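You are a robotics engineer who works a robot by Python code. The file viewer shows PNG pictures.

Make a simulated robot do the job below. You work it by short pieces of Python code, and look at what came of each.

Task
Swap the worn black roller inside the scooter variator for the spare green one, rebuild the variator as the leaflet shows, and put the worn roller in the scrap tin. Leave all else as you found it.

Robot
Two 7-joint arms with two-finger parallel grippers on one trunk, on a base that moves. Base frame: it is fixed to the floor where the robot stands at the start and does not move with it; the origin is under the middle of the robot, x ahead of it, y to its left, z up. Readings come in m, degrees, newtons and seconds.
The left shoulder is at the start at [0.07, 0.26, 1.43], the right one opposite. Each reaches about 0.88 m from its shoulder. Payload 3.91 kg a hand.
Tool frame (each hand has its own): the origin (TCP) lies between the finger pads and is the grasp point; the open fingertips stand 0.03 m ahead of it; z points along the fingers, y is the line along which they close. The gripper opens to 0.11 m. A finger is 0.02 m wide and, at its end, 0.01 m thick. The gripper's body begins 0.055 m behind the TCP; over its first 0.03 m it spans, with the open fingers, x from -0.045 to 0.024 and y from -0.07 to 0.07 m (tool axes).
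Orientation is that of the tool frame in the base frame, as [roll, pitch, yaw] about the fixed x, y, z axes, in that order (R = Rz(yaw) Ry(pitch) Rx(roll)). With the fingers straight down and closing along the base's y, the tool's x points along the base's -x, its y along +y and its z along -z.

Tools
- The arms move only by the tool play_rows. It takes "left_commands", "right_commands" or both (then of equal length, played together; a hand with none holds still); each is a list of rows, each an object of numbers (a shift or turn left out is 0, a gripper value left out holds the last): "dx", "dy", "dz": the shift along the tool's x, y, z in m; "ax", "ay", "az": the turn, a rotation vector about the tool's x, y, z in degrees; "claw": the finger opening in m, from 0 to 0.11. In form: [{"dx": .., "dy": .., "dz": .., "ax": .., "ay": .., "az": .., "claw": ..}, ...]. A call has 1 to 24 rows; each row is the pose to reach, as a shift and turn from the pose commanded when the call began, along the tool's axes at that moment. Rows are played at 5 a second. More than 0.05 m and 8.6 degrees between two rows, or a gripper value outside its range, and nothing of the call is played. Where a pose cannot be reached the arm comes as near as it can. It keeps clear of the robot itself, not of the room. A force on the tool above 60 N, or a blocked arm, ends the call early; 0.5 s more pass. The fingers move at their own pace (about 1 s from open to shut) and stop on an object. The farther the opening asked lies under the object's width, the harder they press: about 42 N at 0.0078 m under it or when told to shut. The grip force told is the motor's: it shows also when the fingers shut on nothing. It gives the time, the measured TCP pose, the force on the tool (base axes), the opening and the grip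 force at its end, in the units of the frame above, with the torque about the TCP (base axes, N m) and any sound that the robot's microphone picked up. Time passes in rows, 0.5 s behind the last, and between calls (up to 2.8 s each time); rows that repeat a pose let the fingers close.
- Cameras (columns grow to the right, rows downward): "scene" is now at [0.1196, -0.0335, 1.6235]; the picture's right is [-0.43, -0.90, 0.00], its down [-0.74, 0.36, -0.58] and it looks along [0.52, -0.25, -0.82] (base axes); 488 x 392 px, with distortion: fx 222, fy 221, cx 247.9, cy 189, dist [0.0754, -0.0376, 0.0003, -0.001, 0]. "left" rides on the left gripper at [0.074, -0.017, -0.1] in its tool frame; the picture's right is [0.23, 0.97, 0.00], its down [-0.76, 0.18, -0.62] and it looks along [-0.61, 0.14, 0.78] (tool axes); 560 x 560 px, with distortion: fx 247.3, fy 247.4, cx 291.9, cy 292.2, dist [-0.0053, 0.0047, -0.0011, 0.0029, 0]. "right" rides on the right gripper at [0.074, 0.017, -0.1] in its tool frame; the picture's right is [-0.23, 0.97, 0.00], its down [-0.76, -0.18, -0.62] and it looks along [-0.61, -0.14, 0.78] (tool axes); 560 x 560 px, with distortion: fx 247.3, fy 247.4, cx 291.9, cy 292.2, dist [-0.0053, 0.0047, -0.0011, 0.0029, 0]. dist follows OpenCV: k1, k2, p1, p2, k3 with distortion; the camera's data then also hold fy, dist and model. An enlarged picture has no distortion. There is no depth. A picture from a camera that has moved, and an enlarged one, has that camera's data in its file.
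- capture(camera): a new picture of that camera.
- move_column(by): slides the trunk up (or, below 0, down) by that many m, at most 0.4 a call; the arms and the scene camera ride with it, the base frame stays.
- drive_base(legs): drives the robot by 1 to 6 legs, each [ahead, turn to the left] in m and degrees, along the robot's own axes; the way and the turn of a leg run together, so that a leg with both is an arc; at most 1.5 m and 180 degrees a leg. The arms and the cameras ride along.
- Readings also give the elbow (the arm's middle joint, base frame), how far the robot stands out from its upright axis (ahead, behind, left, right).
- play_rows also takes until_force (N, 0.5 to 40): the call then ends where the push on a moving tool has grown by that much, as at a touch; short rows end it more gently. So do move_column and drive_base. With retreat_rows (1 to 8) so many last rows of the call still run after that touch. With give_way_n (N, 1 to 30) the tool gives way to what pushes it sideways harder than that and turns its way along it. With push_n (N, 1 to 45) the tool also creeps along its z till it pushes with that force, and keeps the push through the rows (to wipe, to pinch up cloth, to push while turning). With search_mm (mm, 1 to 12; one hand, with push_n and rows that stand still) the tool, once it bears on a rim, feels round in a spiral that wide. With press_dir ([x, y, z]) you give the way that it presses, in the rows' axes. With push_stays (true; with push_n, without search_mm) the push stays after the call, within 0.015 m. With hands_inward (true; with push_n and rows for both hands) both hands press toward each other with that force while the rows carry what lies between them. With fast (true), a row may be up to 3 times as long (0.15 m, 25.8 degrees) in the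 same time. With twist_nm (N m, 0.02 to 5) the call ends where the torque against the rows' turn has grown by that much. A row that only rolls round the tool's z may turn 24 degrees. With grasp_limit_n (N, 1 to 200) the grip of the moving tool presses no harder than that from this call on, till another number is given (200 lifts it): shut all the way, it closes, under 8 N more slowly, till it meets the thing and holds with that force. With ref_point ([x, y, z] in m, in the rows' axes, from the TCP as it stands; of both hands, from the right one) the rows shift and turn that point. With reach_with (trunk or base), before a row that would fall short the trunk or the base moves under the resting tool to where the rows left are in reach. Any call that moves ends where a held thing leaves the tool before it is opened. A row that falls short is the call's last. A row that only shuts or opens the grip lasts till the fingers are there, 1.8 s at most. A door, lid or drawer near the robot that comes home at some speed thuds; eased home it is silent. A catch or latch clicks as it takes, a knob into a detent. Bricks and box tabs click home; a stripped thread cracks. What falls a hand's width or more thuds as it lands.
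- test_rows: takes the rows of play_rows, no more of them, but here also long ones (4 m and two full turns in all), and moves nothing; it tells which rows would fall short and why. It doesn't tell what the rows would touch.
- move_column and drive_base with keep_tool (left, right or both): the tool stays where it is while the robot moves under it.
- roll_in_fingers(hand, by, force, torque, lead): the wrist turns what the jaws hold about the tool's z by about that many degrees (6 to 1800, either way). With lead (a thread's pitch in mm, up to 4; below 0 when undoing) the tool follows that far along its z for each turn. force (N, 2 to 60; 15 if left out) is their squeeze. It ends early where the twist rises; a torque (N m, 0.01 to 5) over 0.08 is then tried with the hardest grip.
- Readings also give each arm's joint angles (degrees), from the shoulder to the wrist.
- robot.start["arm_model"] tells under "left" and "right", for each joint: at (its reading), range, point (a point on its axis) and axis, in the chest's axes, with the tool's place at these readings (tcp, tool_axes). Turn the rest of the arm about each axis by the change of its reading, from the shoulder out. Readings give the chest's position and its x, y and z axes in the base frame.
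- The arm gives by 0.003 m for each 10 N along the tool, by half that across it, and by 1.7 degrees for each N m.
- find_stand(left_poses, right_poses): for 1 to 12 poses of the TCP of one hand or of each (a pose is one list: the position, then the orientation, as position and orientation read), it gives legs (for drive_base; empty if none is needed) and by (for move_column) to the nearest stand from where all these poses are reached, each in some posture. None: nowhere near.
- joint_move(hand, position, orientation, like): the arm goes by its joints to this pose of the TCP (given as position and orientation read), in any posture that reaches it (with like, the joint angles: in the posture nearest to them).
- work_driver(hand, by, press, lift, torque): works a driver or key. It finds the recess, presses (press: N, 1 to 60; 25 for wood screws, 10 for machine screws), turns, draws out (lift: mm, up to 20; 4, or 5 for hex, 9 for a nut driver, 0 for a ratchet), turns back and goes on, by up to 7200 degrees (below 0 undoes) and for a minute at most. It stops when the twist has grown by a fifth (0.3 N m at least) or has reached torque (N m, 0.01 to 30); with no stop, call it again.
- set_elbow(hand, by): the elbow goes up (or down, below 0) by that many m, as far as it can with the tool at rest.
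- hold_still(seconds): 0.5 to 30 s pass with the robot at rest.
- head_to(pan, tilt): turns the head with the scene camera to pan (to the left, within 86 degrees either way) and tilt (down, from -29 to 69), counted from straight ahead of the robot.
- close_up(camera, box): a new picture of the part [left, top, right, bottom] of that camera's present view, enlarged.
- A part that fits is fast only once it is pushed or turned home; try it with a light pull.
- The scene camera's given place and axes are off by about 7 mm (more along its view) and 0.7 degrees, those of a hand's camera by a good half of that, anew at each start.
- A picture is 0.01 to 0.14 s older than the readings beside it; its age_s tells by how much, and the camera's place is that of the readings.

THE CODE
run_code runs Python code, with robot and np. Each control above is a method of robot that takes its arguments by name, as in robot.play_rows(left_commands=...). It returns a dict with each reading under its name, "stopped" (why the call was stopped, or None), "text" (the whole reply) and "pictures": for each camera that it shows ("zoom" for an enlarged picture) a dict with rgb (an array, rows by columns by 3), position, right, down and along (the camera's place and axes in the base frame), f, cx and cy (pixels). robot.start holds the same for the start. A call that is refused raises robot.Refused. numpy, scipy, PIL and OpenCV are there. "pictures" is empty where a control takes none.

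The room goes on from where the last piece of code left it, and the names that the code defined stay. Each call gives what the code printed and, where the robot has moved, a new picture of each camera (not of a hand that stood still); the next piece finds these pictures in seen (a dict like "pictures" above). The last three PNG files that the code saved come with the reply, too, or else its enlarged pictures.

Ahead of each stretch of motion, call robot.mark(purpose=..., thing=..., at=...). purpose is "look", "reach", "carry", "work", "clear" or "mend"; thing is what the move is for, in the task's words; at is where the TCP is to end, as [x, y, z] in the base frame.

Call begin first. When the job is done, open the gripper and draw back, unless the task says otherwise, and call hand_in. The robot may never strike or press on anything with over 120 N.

Request:
begin()

```text
The code runs in /workdir/runs/start0.
t: 0.0
left_position: [0.6017, 0.1989, 1.0138]
left_orientation: [179.9, 0.0, -180.0]
left_wrist_force: [0.1, 0.0, -0.9]
left_torque: [-0.01, -0.04, -0.02]
left_finger_gap: 0.1101
left_grip_force: 0.0
left_joint angles: [33.7, -6.8, 5.3, 74.9, -25.7, -110.1, 23.7]
left_elbow: [0.3042, 0.2158, 1.1359]
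right_position: [0.4665, -0.27, 1.0106]
right_orientation: [180.0, -0.1, 180.0]
right_wrist_force: [0.0, 0.6, -0.3]
right_torque: [-0.01, 0.0, 0.01]
right_finger_gap: 0.11
right_grip_force: 0.1
right_joint angles: [69.6, 38.8, -90.0, 101.9, -80.5, -18.1, 151.5]
right_elbow: [0.3626, -0.4737, 1.3217]
trunk travel left (down, up): [-0.94, 0.0]
robot x, y, heading: [-0.0005, 0.001, -0.1]
stands out: [0.652, 0.284, 0.323, 0.54]
chest position: [0.0008, -0.0001, 1.4308]
chest axes: [[1.0, 0.0, -0.0002], [0.0, 1.0, 0.0001], [0.0002, -0.0001, 1.0]]
head pan, tilt: [-25.7, 54.9]
at 0 s; pictures: scene, right, left
```

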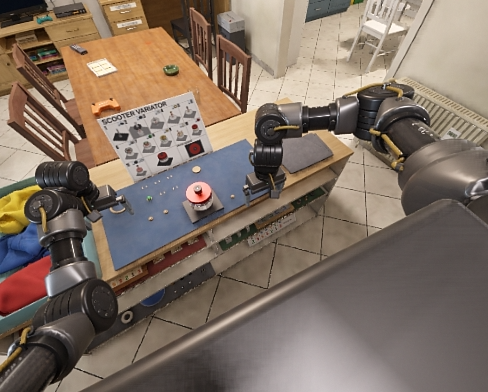

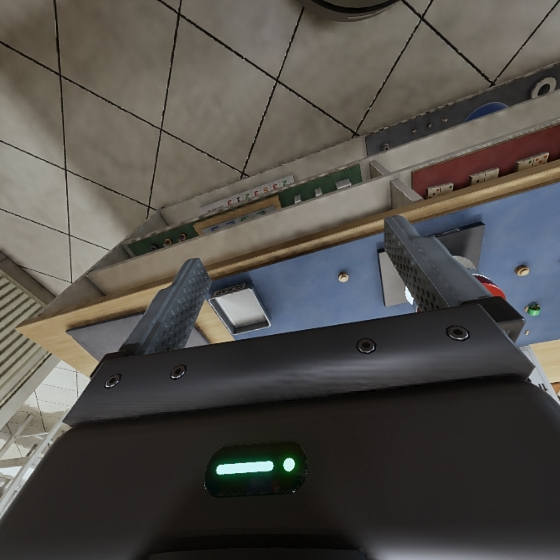

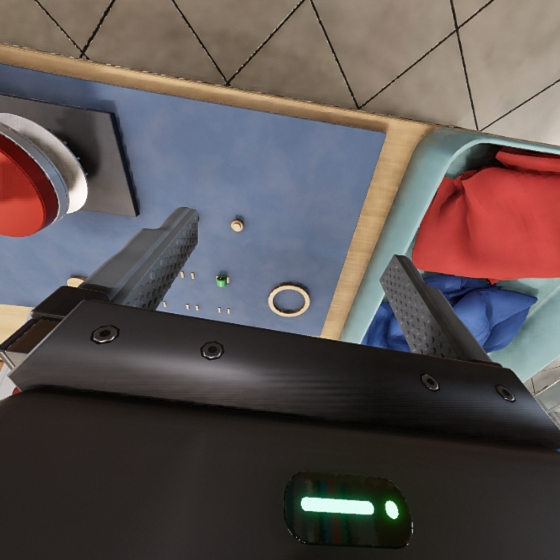

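```python
from PIL import Image
def sv(name,pic): Image.fromarray(pic['rgb']).save(name)
r=robot.close_up(camera='scene',box=[95,85,215,185]); sv('a.png',r['pictures']['zoom']); print(r['text'])
r=robot.close_up(camera='scene',box=[100,150,240,250]); sv('b.png',r['pictures']['zoom']); print(r['text'])
print(robot.start.keys())
print(robot.start['arm_model'])
```

```text
3.96 times; it has an f, cx and cy of its own
3.58 times; it has an f, cx and cy of its own
dict_keys(['stopped', 'text', 't', 'left_position', 'left_orientation', 'left_wrist_force', 'left_torque', 'left_finger_gap', 'left_grip_force', 'left_joint angles', 'left_elbow', 'right_position', 'right_orientation', 'right_wrist_force', 'right_torque', 'right_finger_gap', 'right_grip_force', 'right_joint angles', 'right_elbow', 'trunk travel left (down, up)', 'robot x, y, heading', 'stands out', 'chest position', 'chest axes', 'head pan, tilt', 'pictures', 'arm_model'])
{'left': {'at': [33.73, -6.82, 5.27, 74.91, -25.69, -110.13, 23.69], 'range': [[-66.0, 170.0], [-23.0, 147.0], [-147.0, 147.0], [2.0, 144.0], [-84.0, 84.0], [-115.0, 115.0], [-172.0, 172.0]], 'point': [[0.0697, 0.1879, 0.0001], [0.0697, 0.2603, 0.0001], [0.1323, 0.2468, -0.0937], [0.3043, 0.2182, -0.2955], [0.5343, 0.2271, -0.2526], [0.6009, 0.1979, -0.2259], [0.6009, 0.1979, -0.2809]], 'axis': [[0.0, -1.0, 0.0001], [0.8316, 0.0001, 0.5554], [-0.5515, 0.1188, 0.8257], [0.0107, -0.9887, 0.1494], [-0.3153, 0.1384, 0.9388], [-0.4017, -0.9158, 0.0001], [-0.0002, 0.0002, 1.0]], 'slides': [False, False, False, False, False, False, False], 'tcp': [0.601, 0.1979, -0.4159], 'tool_axes': [[-1.0, -0.0001, -0.0002], [-0.0001, 1.0, -0.0002], [0.0002, -0.0002, -1.0]]}, 'right': {'at': [69.56, 38.83, -89.98, 101.89, -80.46, -18.1, 151.55], 'range': [[-66.0, 170.0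], [-23.0, 147.0], [-147.0, 147.0], [2.0, 144.0], [-84.0, 84.0], [-115.0, 115.0], [-172.0, 172.0]], 'point': [[0.0697, -0.1876, 0.0001], [0.0697, -0.26, 0.0001], [0.1526, -0.3312, -0.0307], [0.3642, -0.4732, -0.1095], [0.4887, -0.2803, -0.1558], [0.4675, -0.2689, -0.2295], [0.4674, -0.2689, -0.2845]], 'axis': [[0.0, -1.0, 0.0001], [-0.349, -0.0001, -0.9371], [0.73, -0.6271, -0.2718], [0.3488, -0.0002, 0.9372], [0.8354, -0.4532, -0.311], [0.4767, 0.8791, -0.0004], [-0.0005, -0.0002, -1.0]], 'slides': [False, False, False, False, False, False, False], 'tcp': [0.4674, -0.2689, -0.4195], 'tool_axes': [[-1.0, 0.0003, 0.0005], [0.0003, 1.0, -0.0002], [-0.0005, -0.0002, -1.0]]}}
at 0 s; pictures: a.png, b.png
```

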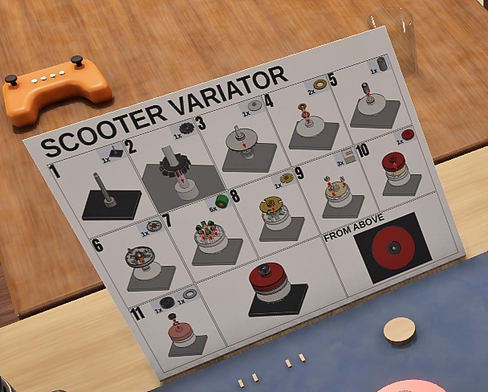

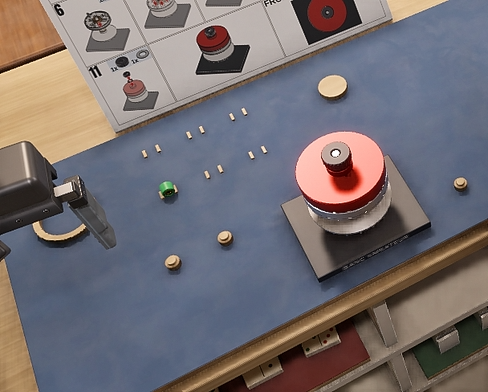

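```python
def zoom(cam,box,name=None,up=1):
    r=robot.close_up(camera=cam,box=box); p=r['pictures']['zoom']
    if name:
        im=Image.fromarray(p['rgb'])
        if up!=1: im=im.resize((int(im.width*up),int(im.height*up)),Image.LANCZOS)
        im.save(name)
    return p
p=zoom('scene',[100,105,160,153],'a.png',2)
p=zoom('scene',[145,90,205,138],'b.png',2)
p=zoom('scene',[115,130,185,186],'c.png',2)
print({k:v for k,v in p.items() if k!='rgb'})
print({k:v for k,v in robot.start['pictures']['left'].items() if k!='rgb'})
```

```text
{'position': array([ 0.1196, -0.0335,  1.6235]), 'right': array([-0.4342, -0.9008,  0.    ]), 'down': array([-0.7369,  0.3552, -0.5751]), 'along': array([ 0.5181, -0.2497, -0.8181]), 'f': 1563.0, 'cx': 920.0, 'cy': 412.6, 'age_s': 0.051}
{'position': array([0.5268, 0.1818, 1.1136]), 'right': array([-2.295e-01,  9.733e-01,  2.000e-04]), 'down': array([0.7608, 0.1791, 0.6238]), 'along': array([ 0.607 ,  0.1433, -0.7817]), 'f': 247.3, 'cx': 291.9, 'cy': 292.2, 'fy': 247.4, 'dist': array([-0.0053,  0.0047, -0.0011,  0.0029,  0.    ]), 'model': 'radial', 'age_s': 0.023}
at 0 s; pictures: a.png, b.png, c.png
```

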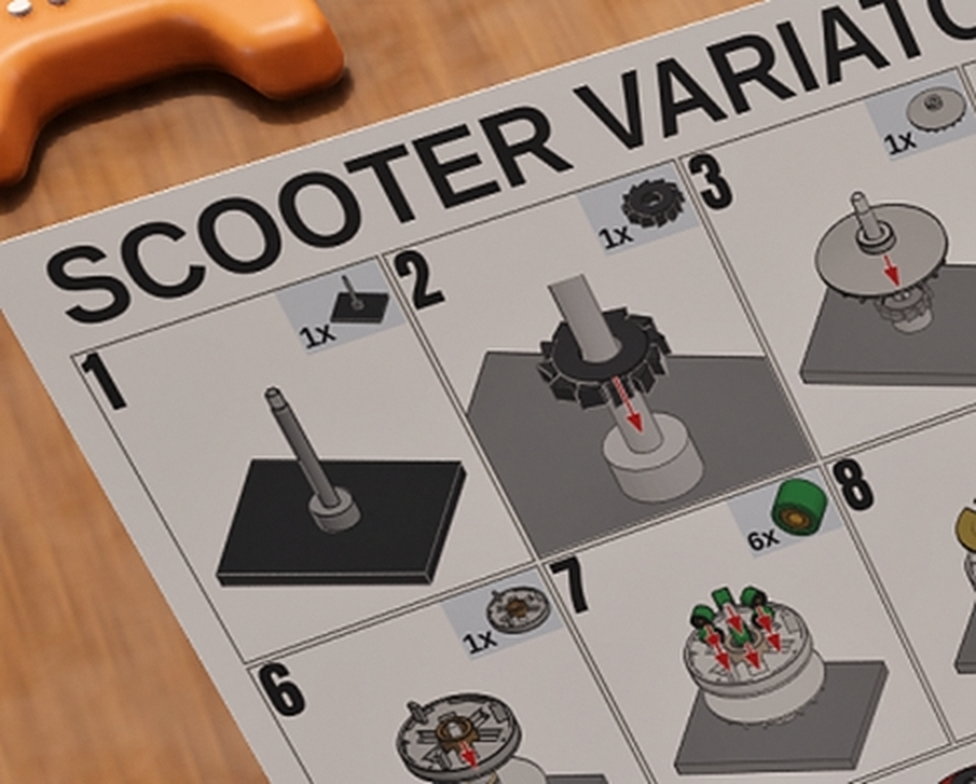

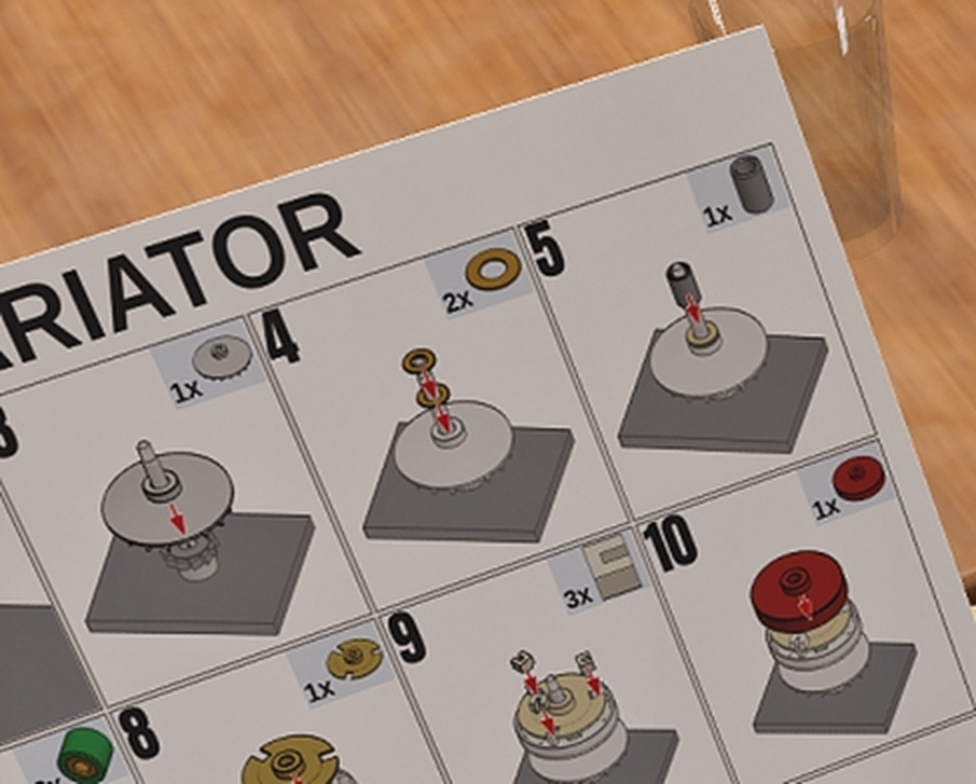

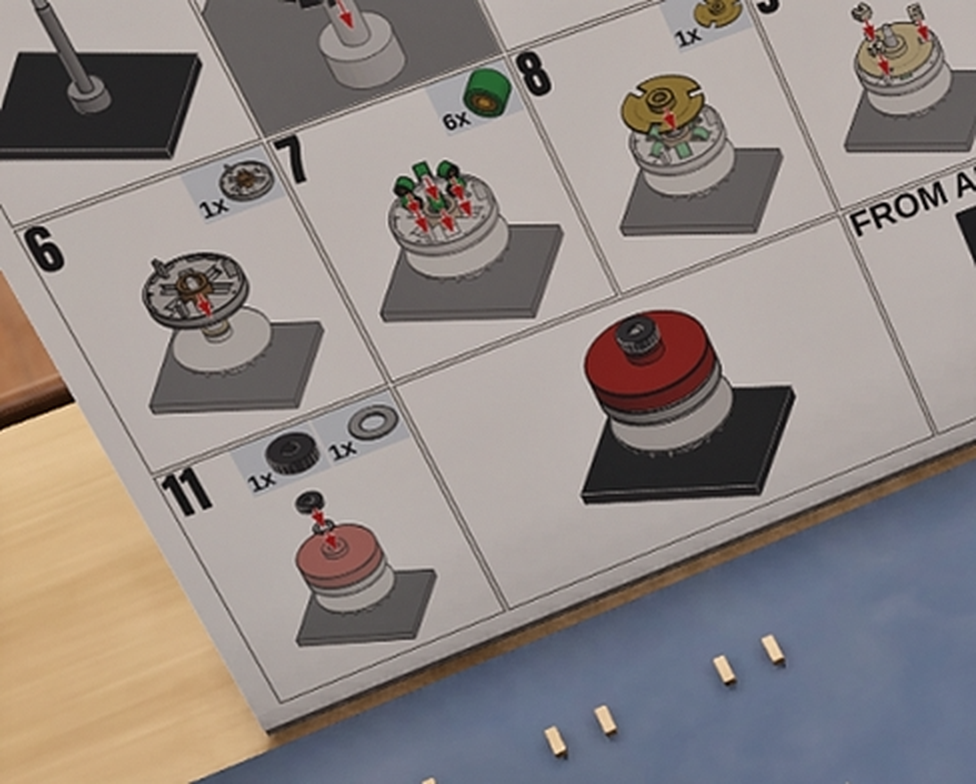

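```python
p=zoom('scene',[120,140,160,172],'a.png',2)
p=zoom('scene',[150,118,190,150],'b.png',2)
p=zoom('scene',[175,170,225,225],'c.png',2)
```

```text
at 0 s; pictures: a.png, b.png, c.png
```

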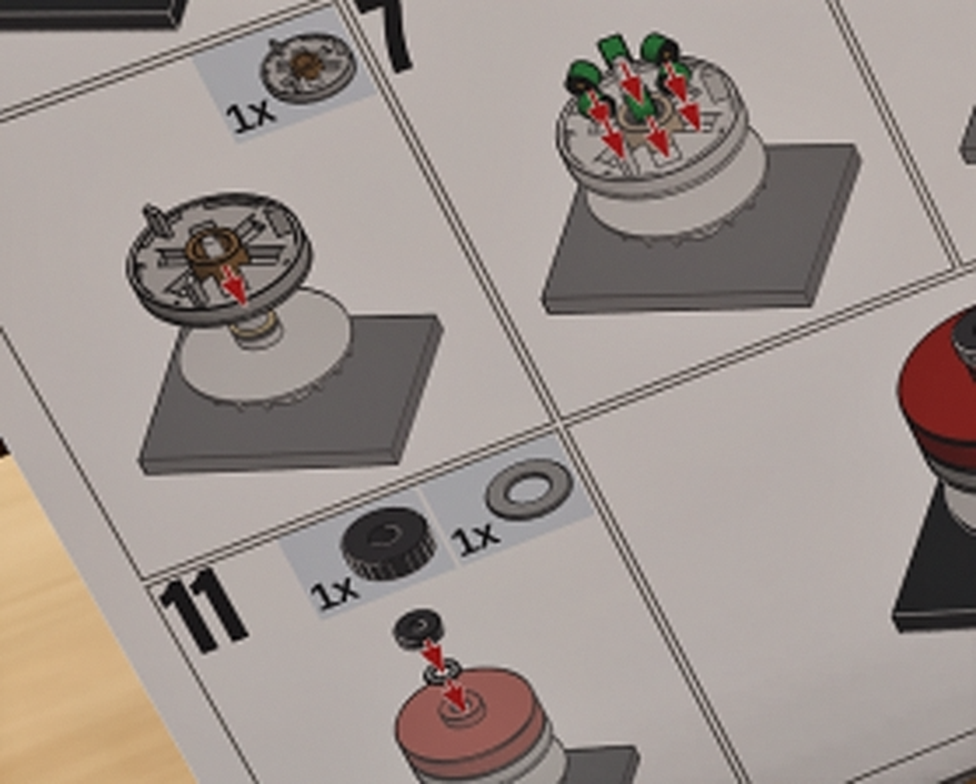

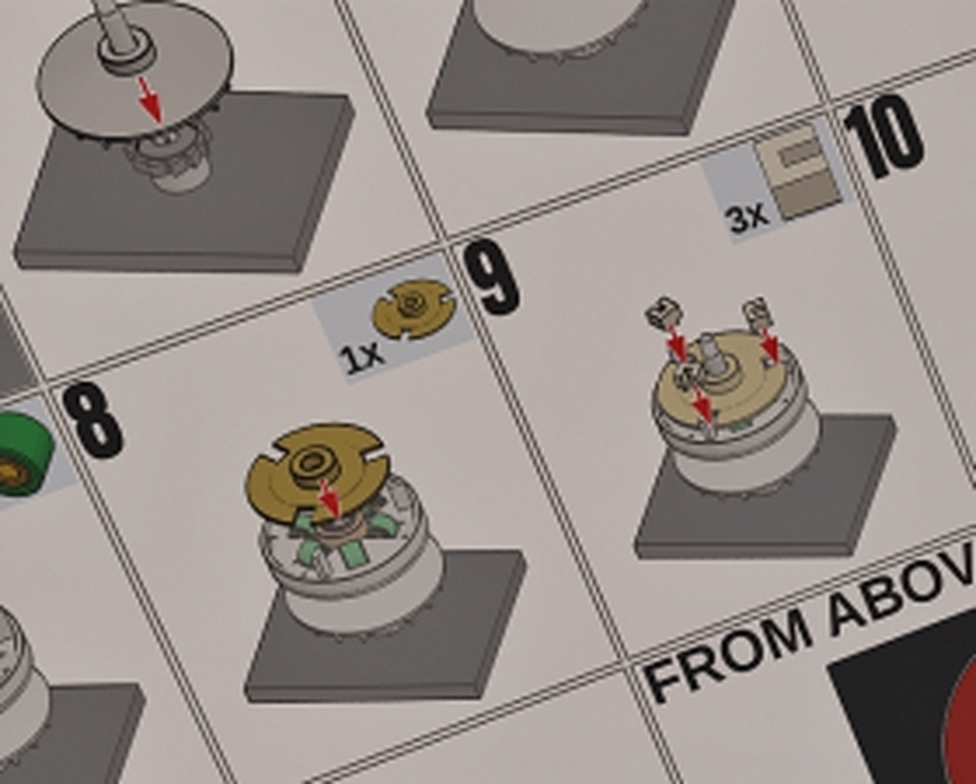

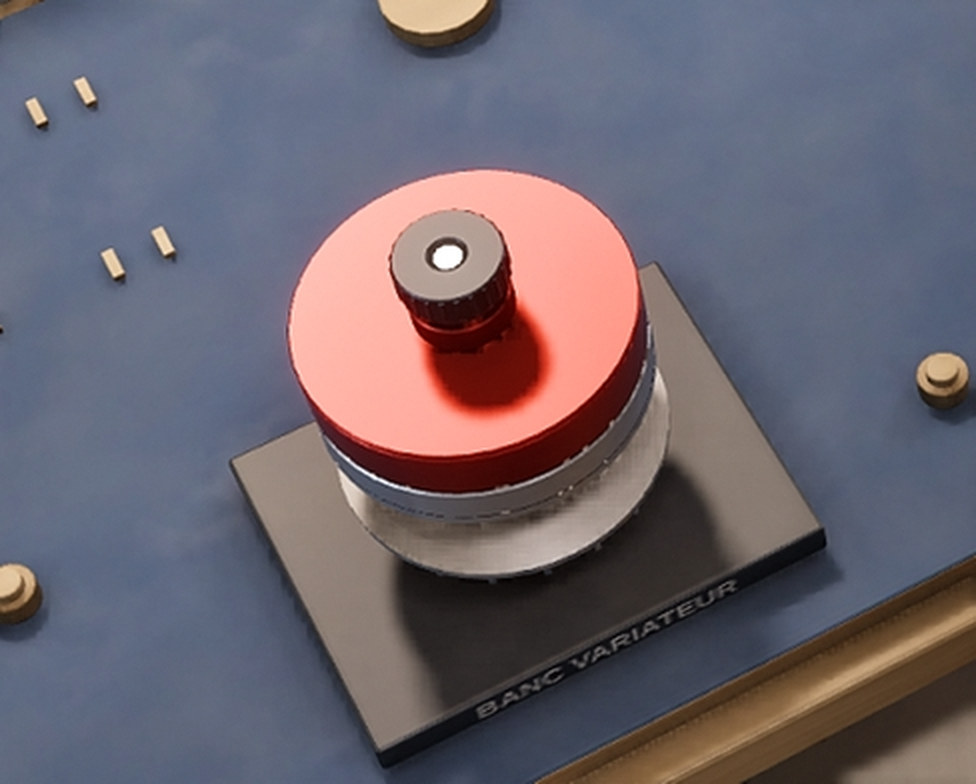

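```python
p=zoom('left',[150,190,330,370],'a.png',1.5)
p=zoom('left',[0,80,180,260],'b.png',1.5)
p=zoom('right',[370,200,550,380],'c.png',1.5)
```

```text
at 0 s; pictures: a.png, b.png, c.png
```

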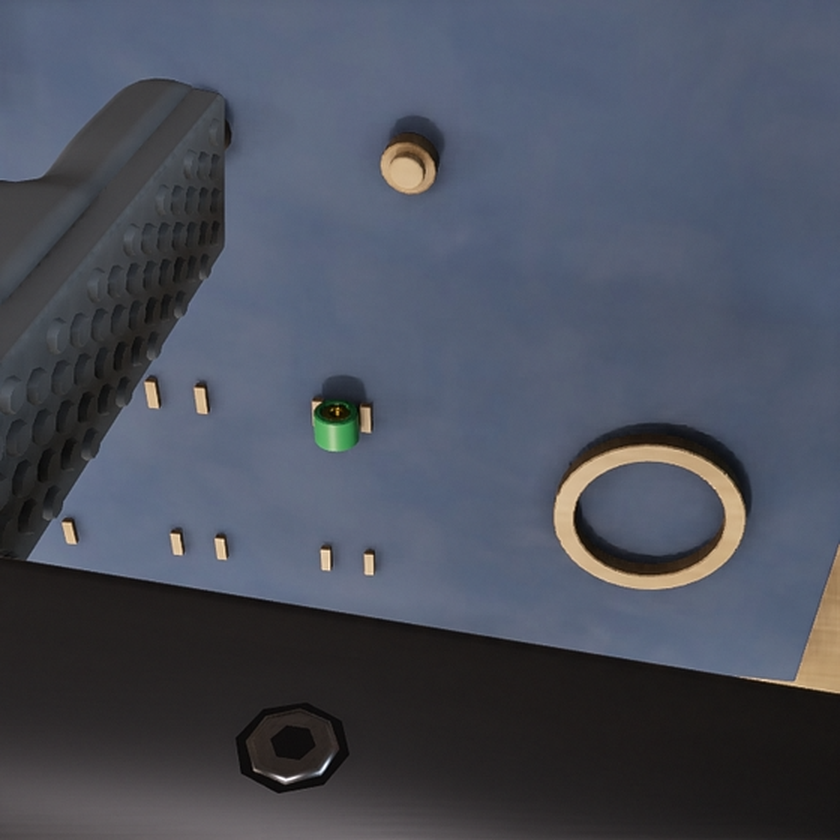

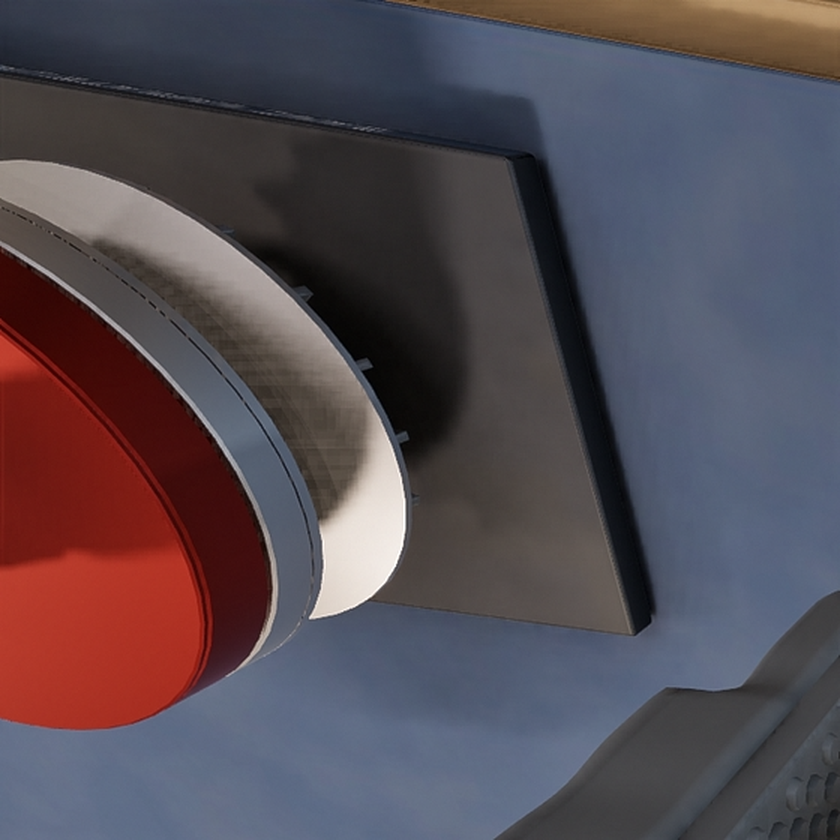

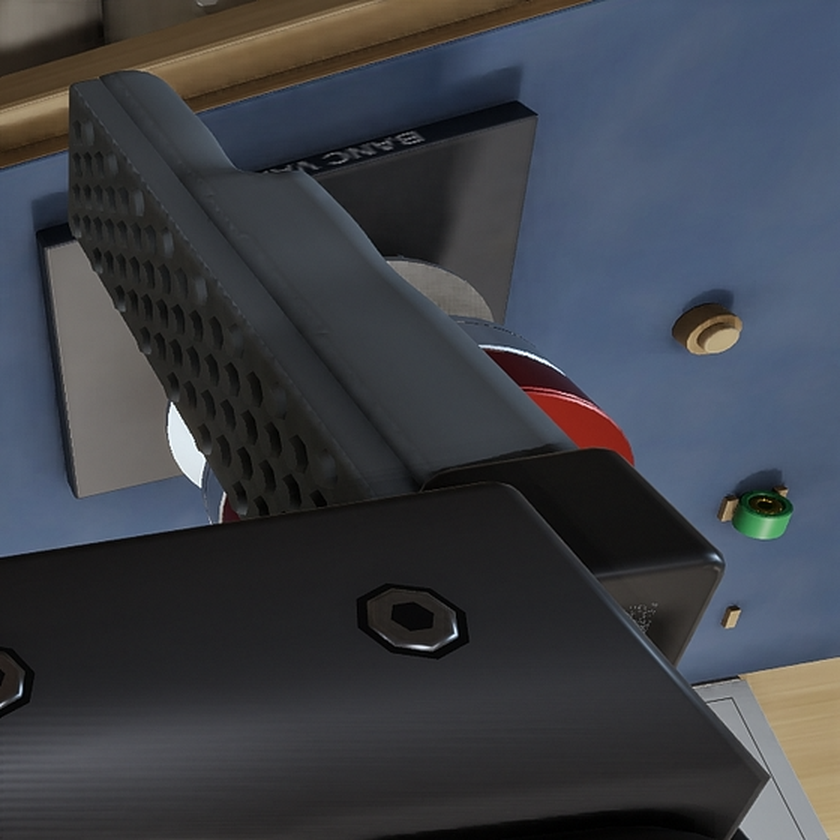

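```python
import cv2
from scipy.spatial.transform import Rotation as Rot
from scipy.optimize import least_squares
np.set_printoptions(precision=4,suppress=True,linewidth=150)
def Kd(p):
    return np.array([[p['f'],0,p['cx']],[0,p.get('fy',p['f']),p['cy']],[0,0,1.]]), np.array(p.get('dist',np.zeros(5)),float)
def Rc(p):
    M=np.stack([p['right'],p['down'],p['along']],1).astype(float)
    U,_,Vt=np.linalg.svd(M); return U@Vt
def ray(p,u,v):
    K,d=Kd(p); x=cv2.undistortPoints(np.array([[[u,v]]],float),K,d)[0,0]
    r=Rc(p)@np.array([x[0],x[1],1.]); return np.array(p['position'],float),r/np.linalg.norm(r)
def proj(p,X):
    K,d=Kd(p); X=np.atleast_2d(np.array(X,float)); Y=(X-p['position'])@Rc(p)
    return cv2.projectPoints(Y,np.zeros(3),np.zeros(3),K,d)[0][:,0,:]
def onz(p,u,v,z):
    o,r=ray(p,u,v); return o+r*(z-o[2])/r[2]
def tri(*obs):
    A=np.zeros((3,3));b=np.zeros(3);rs=[]
    for p,u,v in obs:
        o,r=ray(p,u,v); M=np.eye(3)-np.outer(r,r); A+=M;b+=M@o; rs.append((o,M))
    X=np.linalg.solve(A,b); return X,[round(float(np.linalg.norm(M@(X-o))),4) for o,M in rs]
S0=robot.start['pictures']
zs=zoom('scene',[105,160,205,240],'a.png',2)
zs2=zoom('scene',[190,140,290,220],'b.png',2)
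zr=zoom('right',[190,220,390,380],'c.png',1.5)
print(zs['rgb'].shape,zr['rgb'].shape)
```

```text
(392, 488, 3) (560, 560, 3)
at 0 s; pictures: a.png, b.png, c.png
```

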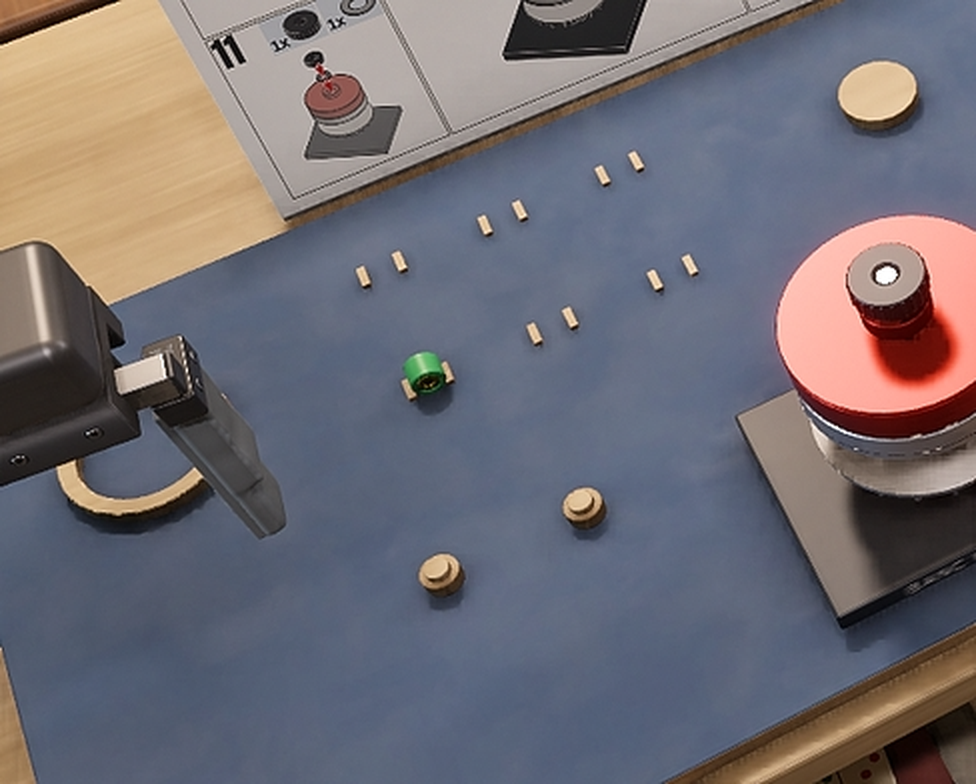

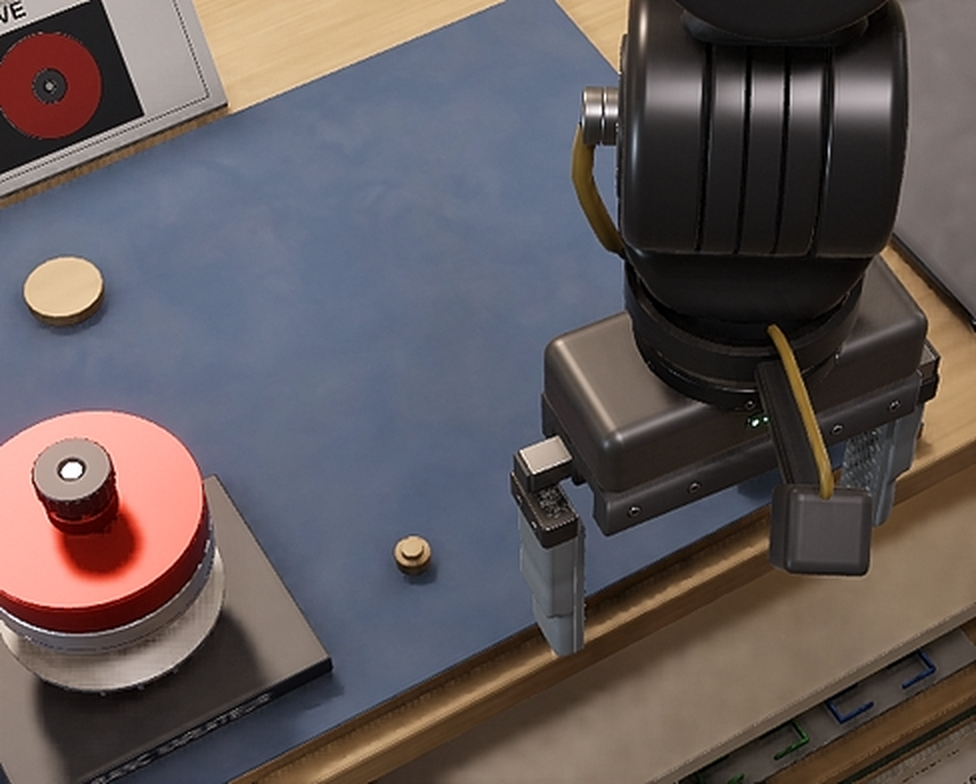

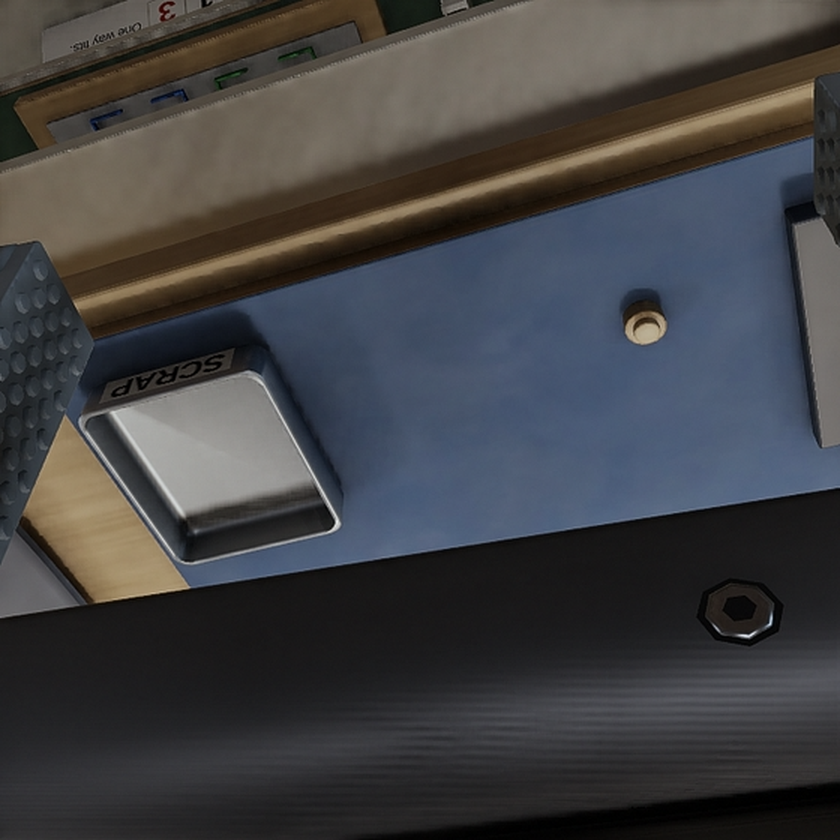

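```python
zl1=zoom('left',[150,190,330,370]); zl2=zoom('left',[0,80,180,260]); zr2=zoom('right',[370,200,550,380]); zv=zoom('scene',[175,170,225,225])
def O(p,u,v,up): return (p,(u+.5)/up-.5,(v+.5)/up-.5)
print('peg L1 top',tri(O(zs,439,568,2),O(zl1,406,170,1.5)))
print('peg L2 top',tri(O(zs,583,501,2),O(zr2,718,338,1.5)))
print('peg R top',tri(O(zs2,412,549,2),O(zr,647,329,1.5)))
print('roller',tri(O(zs,424,372,2),O(zl1,337,425,1.5),O(zr2,763,515,1.5)))
print('block',tri(O(zs,363,276,2),O(zl1,369,563,1.5)))
print('block',tri(O(zs,400,260,2),O(zl1,326,559,1.5)))
print('block',tri(O(zs,533,333,2),O(zl1,201,400,1.5)))
print('block',tri(O(zs,570,317,2),O(zl1,152,394,1.5)))
print('base corner near-left',tri(O(zs,841,617,2),O(zl2,512,158,1.5),O(zr2,537,116,1.5)))
print('base corner far-left',tri(O(zs,736,415,2),O(zl2,634,634,1.5)))
print('base corner near-right',tri(O(zs2,331,659,2),O(zr2,42,250,1.5)))
print('base corner far-right',tri(O(zs2,216,476,2),O(zr2,77,497,1.5)))
```

```text
peg L1 top (array([0.6812, 0.1395, 0.7976]), [0.0025, 0.0025])
peg L2 top (array([0.7162, 0.0808, 0.7581]), [0.0005, 0.0005])
peg R top (array([ 0.6729, -0.2178,  0.7405]), [0.001, 0.001])
roller (array([0.8077, 0.1238, 0.7652]), [0.0069, 0.0059, 0.0027])
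block (array([0.8612, 0.1402, 0.7809]), [0.0048, 0.0048])
block (array([0.8649, 0.123 , 0.7789]), [0.0048, 0.0048])
block (array([0.7923, 0.0762, 0.7837]), [0.0042, 0.0042])
block (array([0.7952, 0.0588, 0.7818]), [0.0043, 0.0043])
base corner near-left (array([ 0.5953, -0.0123,  0.7758]), [0.0062, 0.0062, 0.005])
base corner far-left (array([0.7029, 0.0045, 0.7919]), [0.0039, 0.0039])
base corner near-right (array([ 0.6284, -0.1581,  0.7489]), [0.0005, 0.0005])
base corner far-right (array([ 0.7485, -0.1463,  0.7518]), [0.0003, 0.0003])
at 0 s; pictures: 017_zoom.png, 018_zoom.png, 019_zoom.png
```

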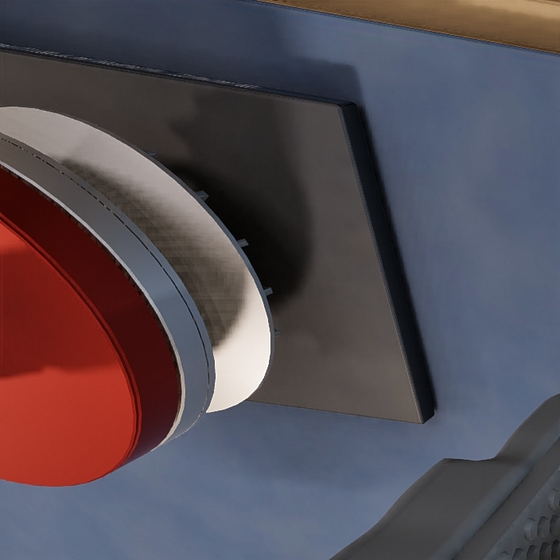

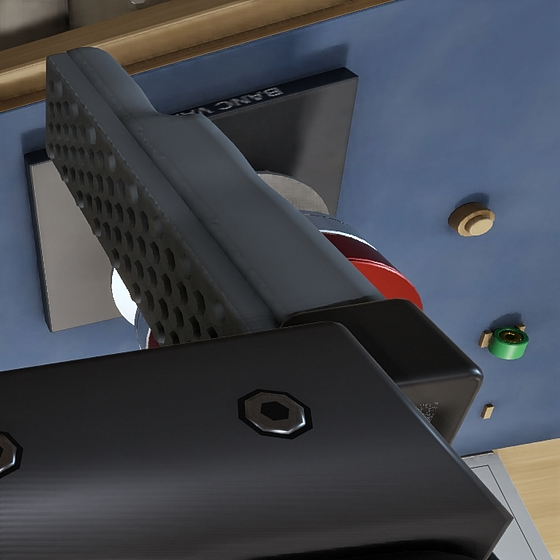

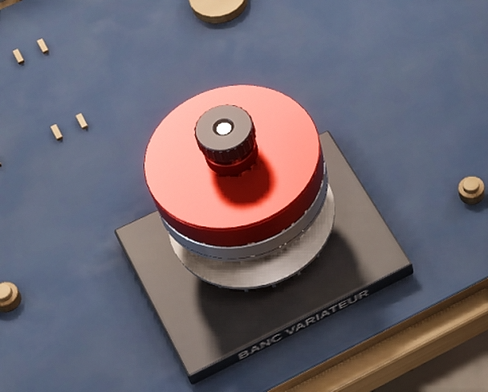

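```python
def corr(p,c):
    # c: 3 translation (camera axes, m) + 3 rotvec (camera axes, rad)
    R=Rc(p); q=dict(p); R2=R@Rot.from_rotvec(c[3:6]).as_matrix()
    q['position']=np.array(p['position'])+R@c[:3]; q['right'],q['down'],q['along']=R2[:,0],R2[:,1],R2[:,2]
    return q
obs=[]
def add(name,cam,o): obs.append((name,cam,)+o)
add('pegL1','scene',O(zs,439,568,2)); add('pegL1','left',O(zl1,406,170,1.5))
add('pegL2','scene',O(zs,583,501,2)); add('pegL2','right',O(zr2,718,338,1.5))
add('pegR','scene',O(zs2,412,549,2)); add('pegR','right',O(zr,647,329,1.5))
add('rol','scene',O(zs,424,372,2)); add('rol','left',O(zl1,337,425,1.5)); add('rol','right',O(zr2,763,515,1.5))
for n,a,b in [('b1',(363,276),(369,563)),('b2',(400,260),(326,559)),('b3',(485,224),(222,547)),('b4',(519,209),(177,543)),('b5',(602,174),(69,532)),('b9',(533,333),(201,400)),('b10',(570,317),(152,394))]:
    add(n,'scene',O(zs,*a,2)); add(n,'left',O(zl1,*b,1.5))
add('b1','right',O(zr2,732,616,1.5))
add('cNL','scene',O(zv,381,751,2)); add('cNL','left',O(zl2,512,158,1.5)); add('cNL','right',O(zr2,537,116,1.5))
add('cFL','scene',O(zv,230,461,2)); add('cFL','left',O(zl2,634,634,1.5))
add('cNR','scene',O(zv,824,529,2)); add('cNR','right',O(zr2,42,250,1.5))
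add('cFR','scene',O(zv,657,263,2)); add('cFR','right',O(zr2,77,497,1.5))
names=sorted({o[0] for o in obs}); cams=['scene','left','right']
X0=np.array([tri(*[o[2:] for o in obs if o[0]==n])[0] for n in names])
def res(x):
    C={c:x[6*i:6*i+6] for i,c in enumerate(cams)}; X=dict(zip(names,x[18:].reshape(-1,3))); r=[]
    for n,c,p,u,v in obs: r+=list((proj(corr(p,C[c]),X[n])[0]-[u,v])/(3 if n=='rol' else 1.0))
    for c in cams:
        s=1 if c=='scene' else .55
        r+=list(C[c][:3]/(0.005*s))+list(C[c][3:]/np.radians(0.5*s))
    for g in (['b1','b2','b3','b4','b5','b9','b10'],['cNL','cFL','cNR','cFR'],['pegL1','pegL2']):
        z=np.array([X[n][2] for n in g]); r+=list((z-z.mean())/0.0003)
    return np.array(r)
s=least_squares(res,np.r_[np.zeros(18),X0.ravel()],x_scale=0.001)
print(s.cost); 
for i,c in enumerate(cams): print(c,s.x[6*i:6*i+3],np.degrees(s.x[6*i+3:6*i+6]))
for n,X in zip(names,s.x[18:].reshape(-1,3)): print(n,X)
C={c:s.x[6*i:6*i+6] for i,c in enumerate(cams)}
Xs=dict(zip(names,s.x[18:].reshape(-1,3)))
ctr=np.mean([Xs[n] for n in ['cNL','cFL','cNR','cFR']],0); print(ctr)
q=corr(zv,C['scene'])
for z in (0.84,0.85,0.86,0.87,0.88,0.89): print(onz(q,447/2,256/2,z))
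```

```text
7.711216427761487
scene [ 0.0023 -0.0013 -0.0004] [-0.2451  0.3431  0.0225]
left [-0.0022  0.0018  0.0034] [-0.0231  0.0621 -0.2613]
right [ 0.0012 -0.0026 -0.0036] [-0.0893  0.1602 -0.0175]
b1 [0.8738 0.1372 0.7645]
b10 [0.8074 0.0532 0.7645]
b2 [0.876  0.1196 0.7645]
b3 [0.8795 0.0779 0.7644]
b4 [0.8814 0.0603 0.7645]
b5 [0.8854 0.018  0.7645]
b9 [0.8059 0.0708 0.7645]
cFL [ 0.7113 -0.0025  0.7761]
cFR [ 0.7238 -0.1497  0.7761]
cNL [ 0.594  -0.0134  0.7761]
cNR [ 0.6078 -0.1613  0.7761]
pegL1 [0.6942 0.1365 0.7733]
pegL2 [0.6999 0.0717 0.7733]
pegR [ 0.6459 -0.2173  0.7728]
rol [0.8009 0.1211 0.7709]
[ 0.6592 -0.0817  0.7761]
[ 0.7085 -0.0849  0.84  ]
[ 0.701  -0.0843  0.85  ]
[ 0.6935 -0.0836  0.86  ]
[ 0.686 -0.083  0.87 ]
[ 0.6785 -0.0824  0.88  ]
[ 0.671  -0.0818  0.89  ]
at 0 s; pictures: none, as the robot has not moved
```

```python
def circ_res(q,uvs,c,r):
    out=[]
    for u,v in uvs:
        P=onz(q,u,v,c[2]); out.append(np.hypot(*(P[:2]-c[:2]))-r)
    return out
def U(pts,up): return [((u+.5)/up-.5,(v+.5)/up-.5) for u,v in pts]
qs=corr(zv,C['scene']); ql=corr(zl2,C['left']); qr=corr(zr2,C['right'])
ps=U([(288,330),(340,215),(480,169),(600,212),(640,295),(600,392),(450,455),(340,425)],2)
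pl=U([(0,331),(100,419),(170,520),(203,620),(190,690),(100,729),(0,719)],1.5)
pr=U([(535,392),(590,410),(625,440),(634,462)],1.5)
f=lambda x: np.r_[circ_res(qs,ps,x[:3],x[3]),circ_res(ql,pl,x[:3],x[3]),circ_res(qr,pr,x[:3],x[3])]
s2=least_squares(f,[0.66,-0.08,0.87,0.05]); print(s2.x,s2.fun)
for z in (0.89,0.9,0.905,0.91): print(onz(qs,447/2,256/2,z), np.linalg.norm(onz(qs,390/2,262/2,z)-onz(qs,510/2,255/2,z)))
q=corr(zs2,C['scene']); print('disc',onz(q,32,143,0.77),np.linalg.norm(onz(q,12,145,0.77)-onz(q,52,141,0.77)))
q=corr(zl1,C['left']); print('ring',onz(q,650/1.5,517/1.5,0.77),np.linalg.norm(onz(q,555/1.5,515/1.5,0.77)-onz(q,746/1.5,515/1.5,0.77)))
q=corr(zr,C['right'])
for u,v in [(80,415),(255,370),(342,525),(185,565)]: print('tin',onz(q,u/1.5,v/1.5,0.79))
q=corr(zs2,C['scene'])
for u,v in [(240,780),(530,625),(0,210),(520,0)]: print('mat edge',onz(q,u/2,v/2,0.762))
D=[180,0,180]
print(robot.find_stand(right_poses=[[0.66,-0.08,0.98]+D,[0.66,-0.08,0.85]+D,[0.82,-0.13,0.79]+D,[0.80,0.12,0.79]+D,[0.68,-0.38,0.83]+D]))
print(robot.find_stand(left_poses=[[0.66,-0.08,0.98]+D,[0.66,-0.08,0.85]+D,[0.80,0.12,0.79]+D],right_poses=[[0.66,-0.08,0.98]+D,[0.66,-0.08,0.85]+D,[0.82,-0.13,0.79]+D,[0.68,-0.38,0.83]+D]))
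```

```text
[ 0.6607 -0.0814  0.8784  0.0496] [ 0.0003  0.0021 -0.0005 -0.0011  0.0001  0.0008 -0.      0.0001 -0.0006  0.0001 -0.0005 -0.0005  0.0003 -0.0003 -0.0001  0.0014 -0.0003 -0.0006
 -0.0006]
[ 0.671  -0.0818  0.89  ] 0.033833859922514226
[ 0.6635 -0.0811  0.9   ] 0.033373267230678384
[ 0.6597 -0.0808  0.905 ] 0.03314297088476048
[ 0.6559 -0.0805  0.91  ] 0.032912674538842564
disc [ 0.8723 -0.1226  0.77  ] 0.0404891797160984
ring [0.8179 0.2434 0.77  ] 0.07491564623453957
tin [ 0.6238 -0.4473  0.79  ]
tin [ 0.6178 -0.3705  0.79  ]
tin [ 0.7094 -0.3613  0.79  ]
tin [ 0.7185 -0.439   0.79  ]
mat edge [ 0.5748 -0.1029  0.762 ]
mat edge [ 0.591  -0.2524  0.762 ]
mat edge [ 0.9441 -0.1096  0.762 ]
mat edge [ 0.9697 -0.4261  0.762 ]
{'stopped': None, 'text': 'legs: [[0.0, 45.0], [0.3182, 0.0], [0.0, -45.0]]\nby: -0.3', 'legs': [[0.0, 45.0], [0.3182, 0.0], [0.0, -45.0]], 'by': -0.3, 'pictures': {}}
{'stopped': None, 'text': 'legs: [[0.225, 0.0]]\nby: -0.4', 'legs': [[0.225, 0.0]], 'by': -0.4, 'pictures': {}}
at 0 s; pictures: scene
```

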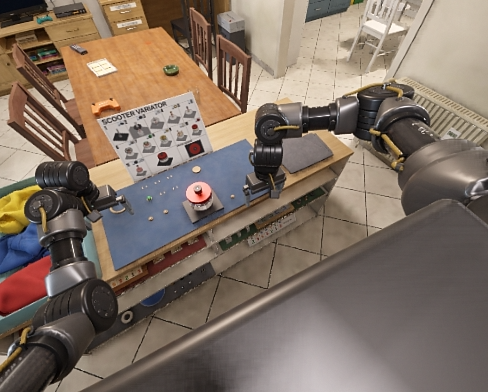

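```python
q=corr(S0['right'],C['right'])
for z in (0.0,0.1,0.2,0.3): print('base front',onz(q,350,22,z))
for u,v in [(160,211),(355,137),(555,62)]: print('bench foot',onz(q,u,v,0.0),onz(q,u,v,0.08))
for u,v in [(17,327),(230,262),(500,178)]: print('bench top edge',onz(q,u,v,0.76))
AM=robot.start['arm_model']
def fk(hand,qd,chest):
    m=AM[hand]; T=np.eye(4); pts=[]
    for a,p,at,qq in zip(m['axis'],m['point'],m['at'],qd):
        a=np.array(a)/np.linalg.norm(a); p=np.array(p)
        pts.append(T[:3,:3]@p+T[:3,3]+chest)
        R=Rot.from_rotvec(a*np.radians(qq-at)).as_matrix(); A=np.eye(4); A[:3,:3]=R; A[:3,3]=p-R@p; T=T@A
    return T[:3,:3]@np.array(m['tcp'])+T[:3,3]+chest, T[:3,:3]@np.array(m['tool_axes']).T, np.array(pts)
def Rrpy(o): return Rot.from_euler('xyz',o,degrees=True).as_matrix()
def ik(hand,P,R,chest,q0,w=2e-5):
    lo,hi=np.array(AM[hand]['range']).T
    def f(qd):
        p,r,_=fk(hand,qd,chest); return np.r_[p-P,0.2*Rot.from_matrix(r@R.T).as_rotvec(),w*(qd-q0)]
    s=least_squares(f,np.clip(q0,lo+2.1,hi-2.1),bounds=(lo+2,hi-2)); return s.x,np.linalg.norm(s.fun[:6])
for dx,dz in [(0.2,-0.2),(0.2,-0.3),(0.2,-0.38),(0.17,-0.3),(0.23,-0.25)]:
    ch=np.array([dx,0,1.4308+dz]); print('--',dx,dz)
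    for hand,P in [('right',[0.66,-0.08,0.98]),('right',[0.66,-0.08,0.85]),('right',[0.872,-0.123,0.79]),('right',[0.67,-0.4,0.83]),('left',[0.8,0.12,0.79]),('left',[0.66,-0.08,0.88]),('right',[0.8,0.12,0.79])]:
        qd,e=ik(hand,np.array(P),Rrpy([180,0,180]),ch,np.array(AM[hand]['at'])); print(hand,P,qd.round(0),round(e,4),fk(hand,qd,ch)[2][3].round(2))
```

```text
base front [ 0.2634 -0.0368  0.    ]
base front [ 0.2749 -0.0559  0.1   ]
base front [ 0.2863 -0.0749  0.2   ]
base front [ 0.2978 -0.094   0.3   ]
bench foot [ 0.6582 -0.9275  0.    ] [ 0.639  -0.8787  0.08  ]
bench foot [ 0.5697 -0.0406  0.    ] [ 0.5568 -0.0555  0.08  ]
bench foot [0.5107 0.6073 0.    ] [0.5021 0.5457 0.08  ]
bench top edge [ 0.6267 -0.8856  0.76  ]
bench top edge [ 0.579  -0.3968  0.76  ]
bench top edge [0.5382 0.0011 0.76  ]
-- 0.2 -0.2
right [0.66, -0.08, 0.98] [ 96.  14. -97. 100. -82.  10. 170.] 0.0363 [ 0.64 -0.32  1.27]
right [0.66, -0.08, 0.85] [ 77.  13. -95.  96. -82. -11. 170.] 0.0134 [ 0.64 -0.32  1.15]
right [0.872, -0.123, 0.79] [  78.  -11. -145.   20.  -51.   41.  143.] 0.003 [ 0.62 -0.17  1.13]
right [0.67, -0.4, 0.83] [ 71.  55. -89.  98. -77. -13. 132.] 0.0 [ 0.5  -0.55  1.15]
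left [0.8, 0.12, 0.79] [  34.  -10.   -5.   68.  -22. -104.   31.] 0.0 [0.51 0.19 0.94]
left [0.66, -0.08, 0.88] [  25.  -20.  -37.   88.   -0. -113.   41.] 0.0321 [0.44 0.11 0.92]
right [0.8, 0.12, 0.79] [ 54. -21. -31.  29. -50. -71.  84.] 0.0337 [ 0.57 -0.11  1.05]
-- 0.2 -0.3
right [0.66, -0.08, 0.98] [ 112.   12. -100.  100.  -82.   26.  170.] 0.0383 [ 0.62 -0.31  1.27]
right [0.66, -0.08, 0.85] [ 91.  14. -96. 100. -82.   5. 170.] 0.033 [ 0.64 -0.32  1.14]
right [0.872, -0.123, 0.79] [  90.   -5. -127.   35.  -66.   30.  137.] 0.0001 [ 0.64 -0.2   1.11]
right [0.67, -0.4, 0.83] [ 91.  57. -99. 107. -82.  -2. 141.] 0.0 [ 0.5  -0.56  1.13]
left [0.8, 0.12, 0.79] [  37.   -9.  -12.   80.   -0. -113.   15.] 0.0236 [0.52 0.19 0.85]
left [0.66, -0.08, 0.88] [  27.  -21.  -37.   98.    2. -113.   40.] 0.0844 [0.45 0.11 0.83]
right [0.8, 0.12, 0.79] [  88.  -21. -112.   41.  -67.   13.  156.] 0.033 [ 0.61 -0.1   1.11]
-- 0.2 -0.38
right [0.66, -0.08, 0.98] [ 124.   10. -102.   98.  -82.   37.  170.] 0.0292 [ 0.59 -0.3   1.26]
right [0.66, -0.08, 0.85] [104.  13. -98. 100. -82.  18. 170.] 0.0391 [ 0.64 -0.32  1.14]
right [0.872, -0.123, 0.79] [  97.   -4. -120.   37.  -76.   28.  132.] 0.0001 [ 0.64 -0.21  1.08]
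right [0.67, -0.4, 0.83] [ 111.   56. -111.  111.  -82.    9.  144.] 0.0 [ 0.5  -0.56  1.12]
left [0.8, 0.12, 0.79] [  40.  -10.  -11.   86.   -0. -113.   15.] 0.0657 [0.53 0.19 0.78]
left [0.66, -0.08, 0.88] [  32.  -21.  -39.  103.    8. -113.   39.] 0.1223 [0.48 0.11 0.77]
right [0.8, 0.12, 0.79] [  99.  -21. -116.   46.  -67.   25.  162.] 0.0292 [ 0.61 -0.1   1.09]
-- 0.17 -0.3
right [0.66, -0.08, 0.98] [ 112.   11. -100.   96.  -82.   24.  170.] 0.0222 [ 0.59 -0.3   1.26]
right [0.66, -0.08, 0.85] [ 92.  12. -97.  96. -82.   4. 170.] 0.0175 [ 0.62 -0.31  1.14]
right [0.872, -0.123, 0.79] [  88.  -11. -145.   24.  -56.   47.  141.] 0.0064 [ 0.61 -0.17  1.09]
right [0.67, -0.4, 0.83] [ 91.  53. -99. 100. -82.  -1. 136.] 0.0 [ 0.49 -0.55  1.13]
left [0.8, 0.12, 0.79] [  43.  -10.  -10.   71.   -0. -113.   14.] 0.0071 [0.51 0.19 0.88]
left [0.66, -0.08, 0.88] [  33.  -21.  -37.   91.    8. -113.   35.] 0.0749 [0.45 0.11 0.85]
right [0.8, 0.12, 0.79] [  90.  -21. -121.   40.  -58.   21.  160.] 0.0447 [ 0.58 -0.1   1.12]
-- 0.23 -0.25
right [0.66, -0.08, 0.98] [103.  14. -97. 104. -82.  19. 170.] 0.0552 [ 0.67 -0.32  1.26]
right [0.66, -0.08, 0.85] [ 82.  16. -94. 103. -82.  -3. 170.] 0.0394 [ 0.67 -0.33  1.13]
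right [0.872, -0.123, 0.79] [  82.    1. -105.   39.  -74.    6.  131.] 0.0 [ 0.67 -0.23  1.12]
right [0.67, -0.4, 0.83] [ 78.  59. -90. 110. -82. -10. 140.] 0.0 [ 0.51 -0.57  1.13]
left [0.8, 0.12, 0.79] [  30.   -8.  -13.   83.   -0. -113.   16.] 0.0085 [0.51 0.2  0.87]
left [0.66, -0.08, 0.88] [  21.  -19.  -40.  100.   -0. -113.   43.] 0.0672 [0.45 0.12 0.86]
right [0.8, 0.12, 0.79] [ 78. -21. -97.  36. -73.  -5. 147.] 0.0263 [ 0.63 -0.1   1.1 ]
at 0 s; pictures: none, as the robot has not moved
```

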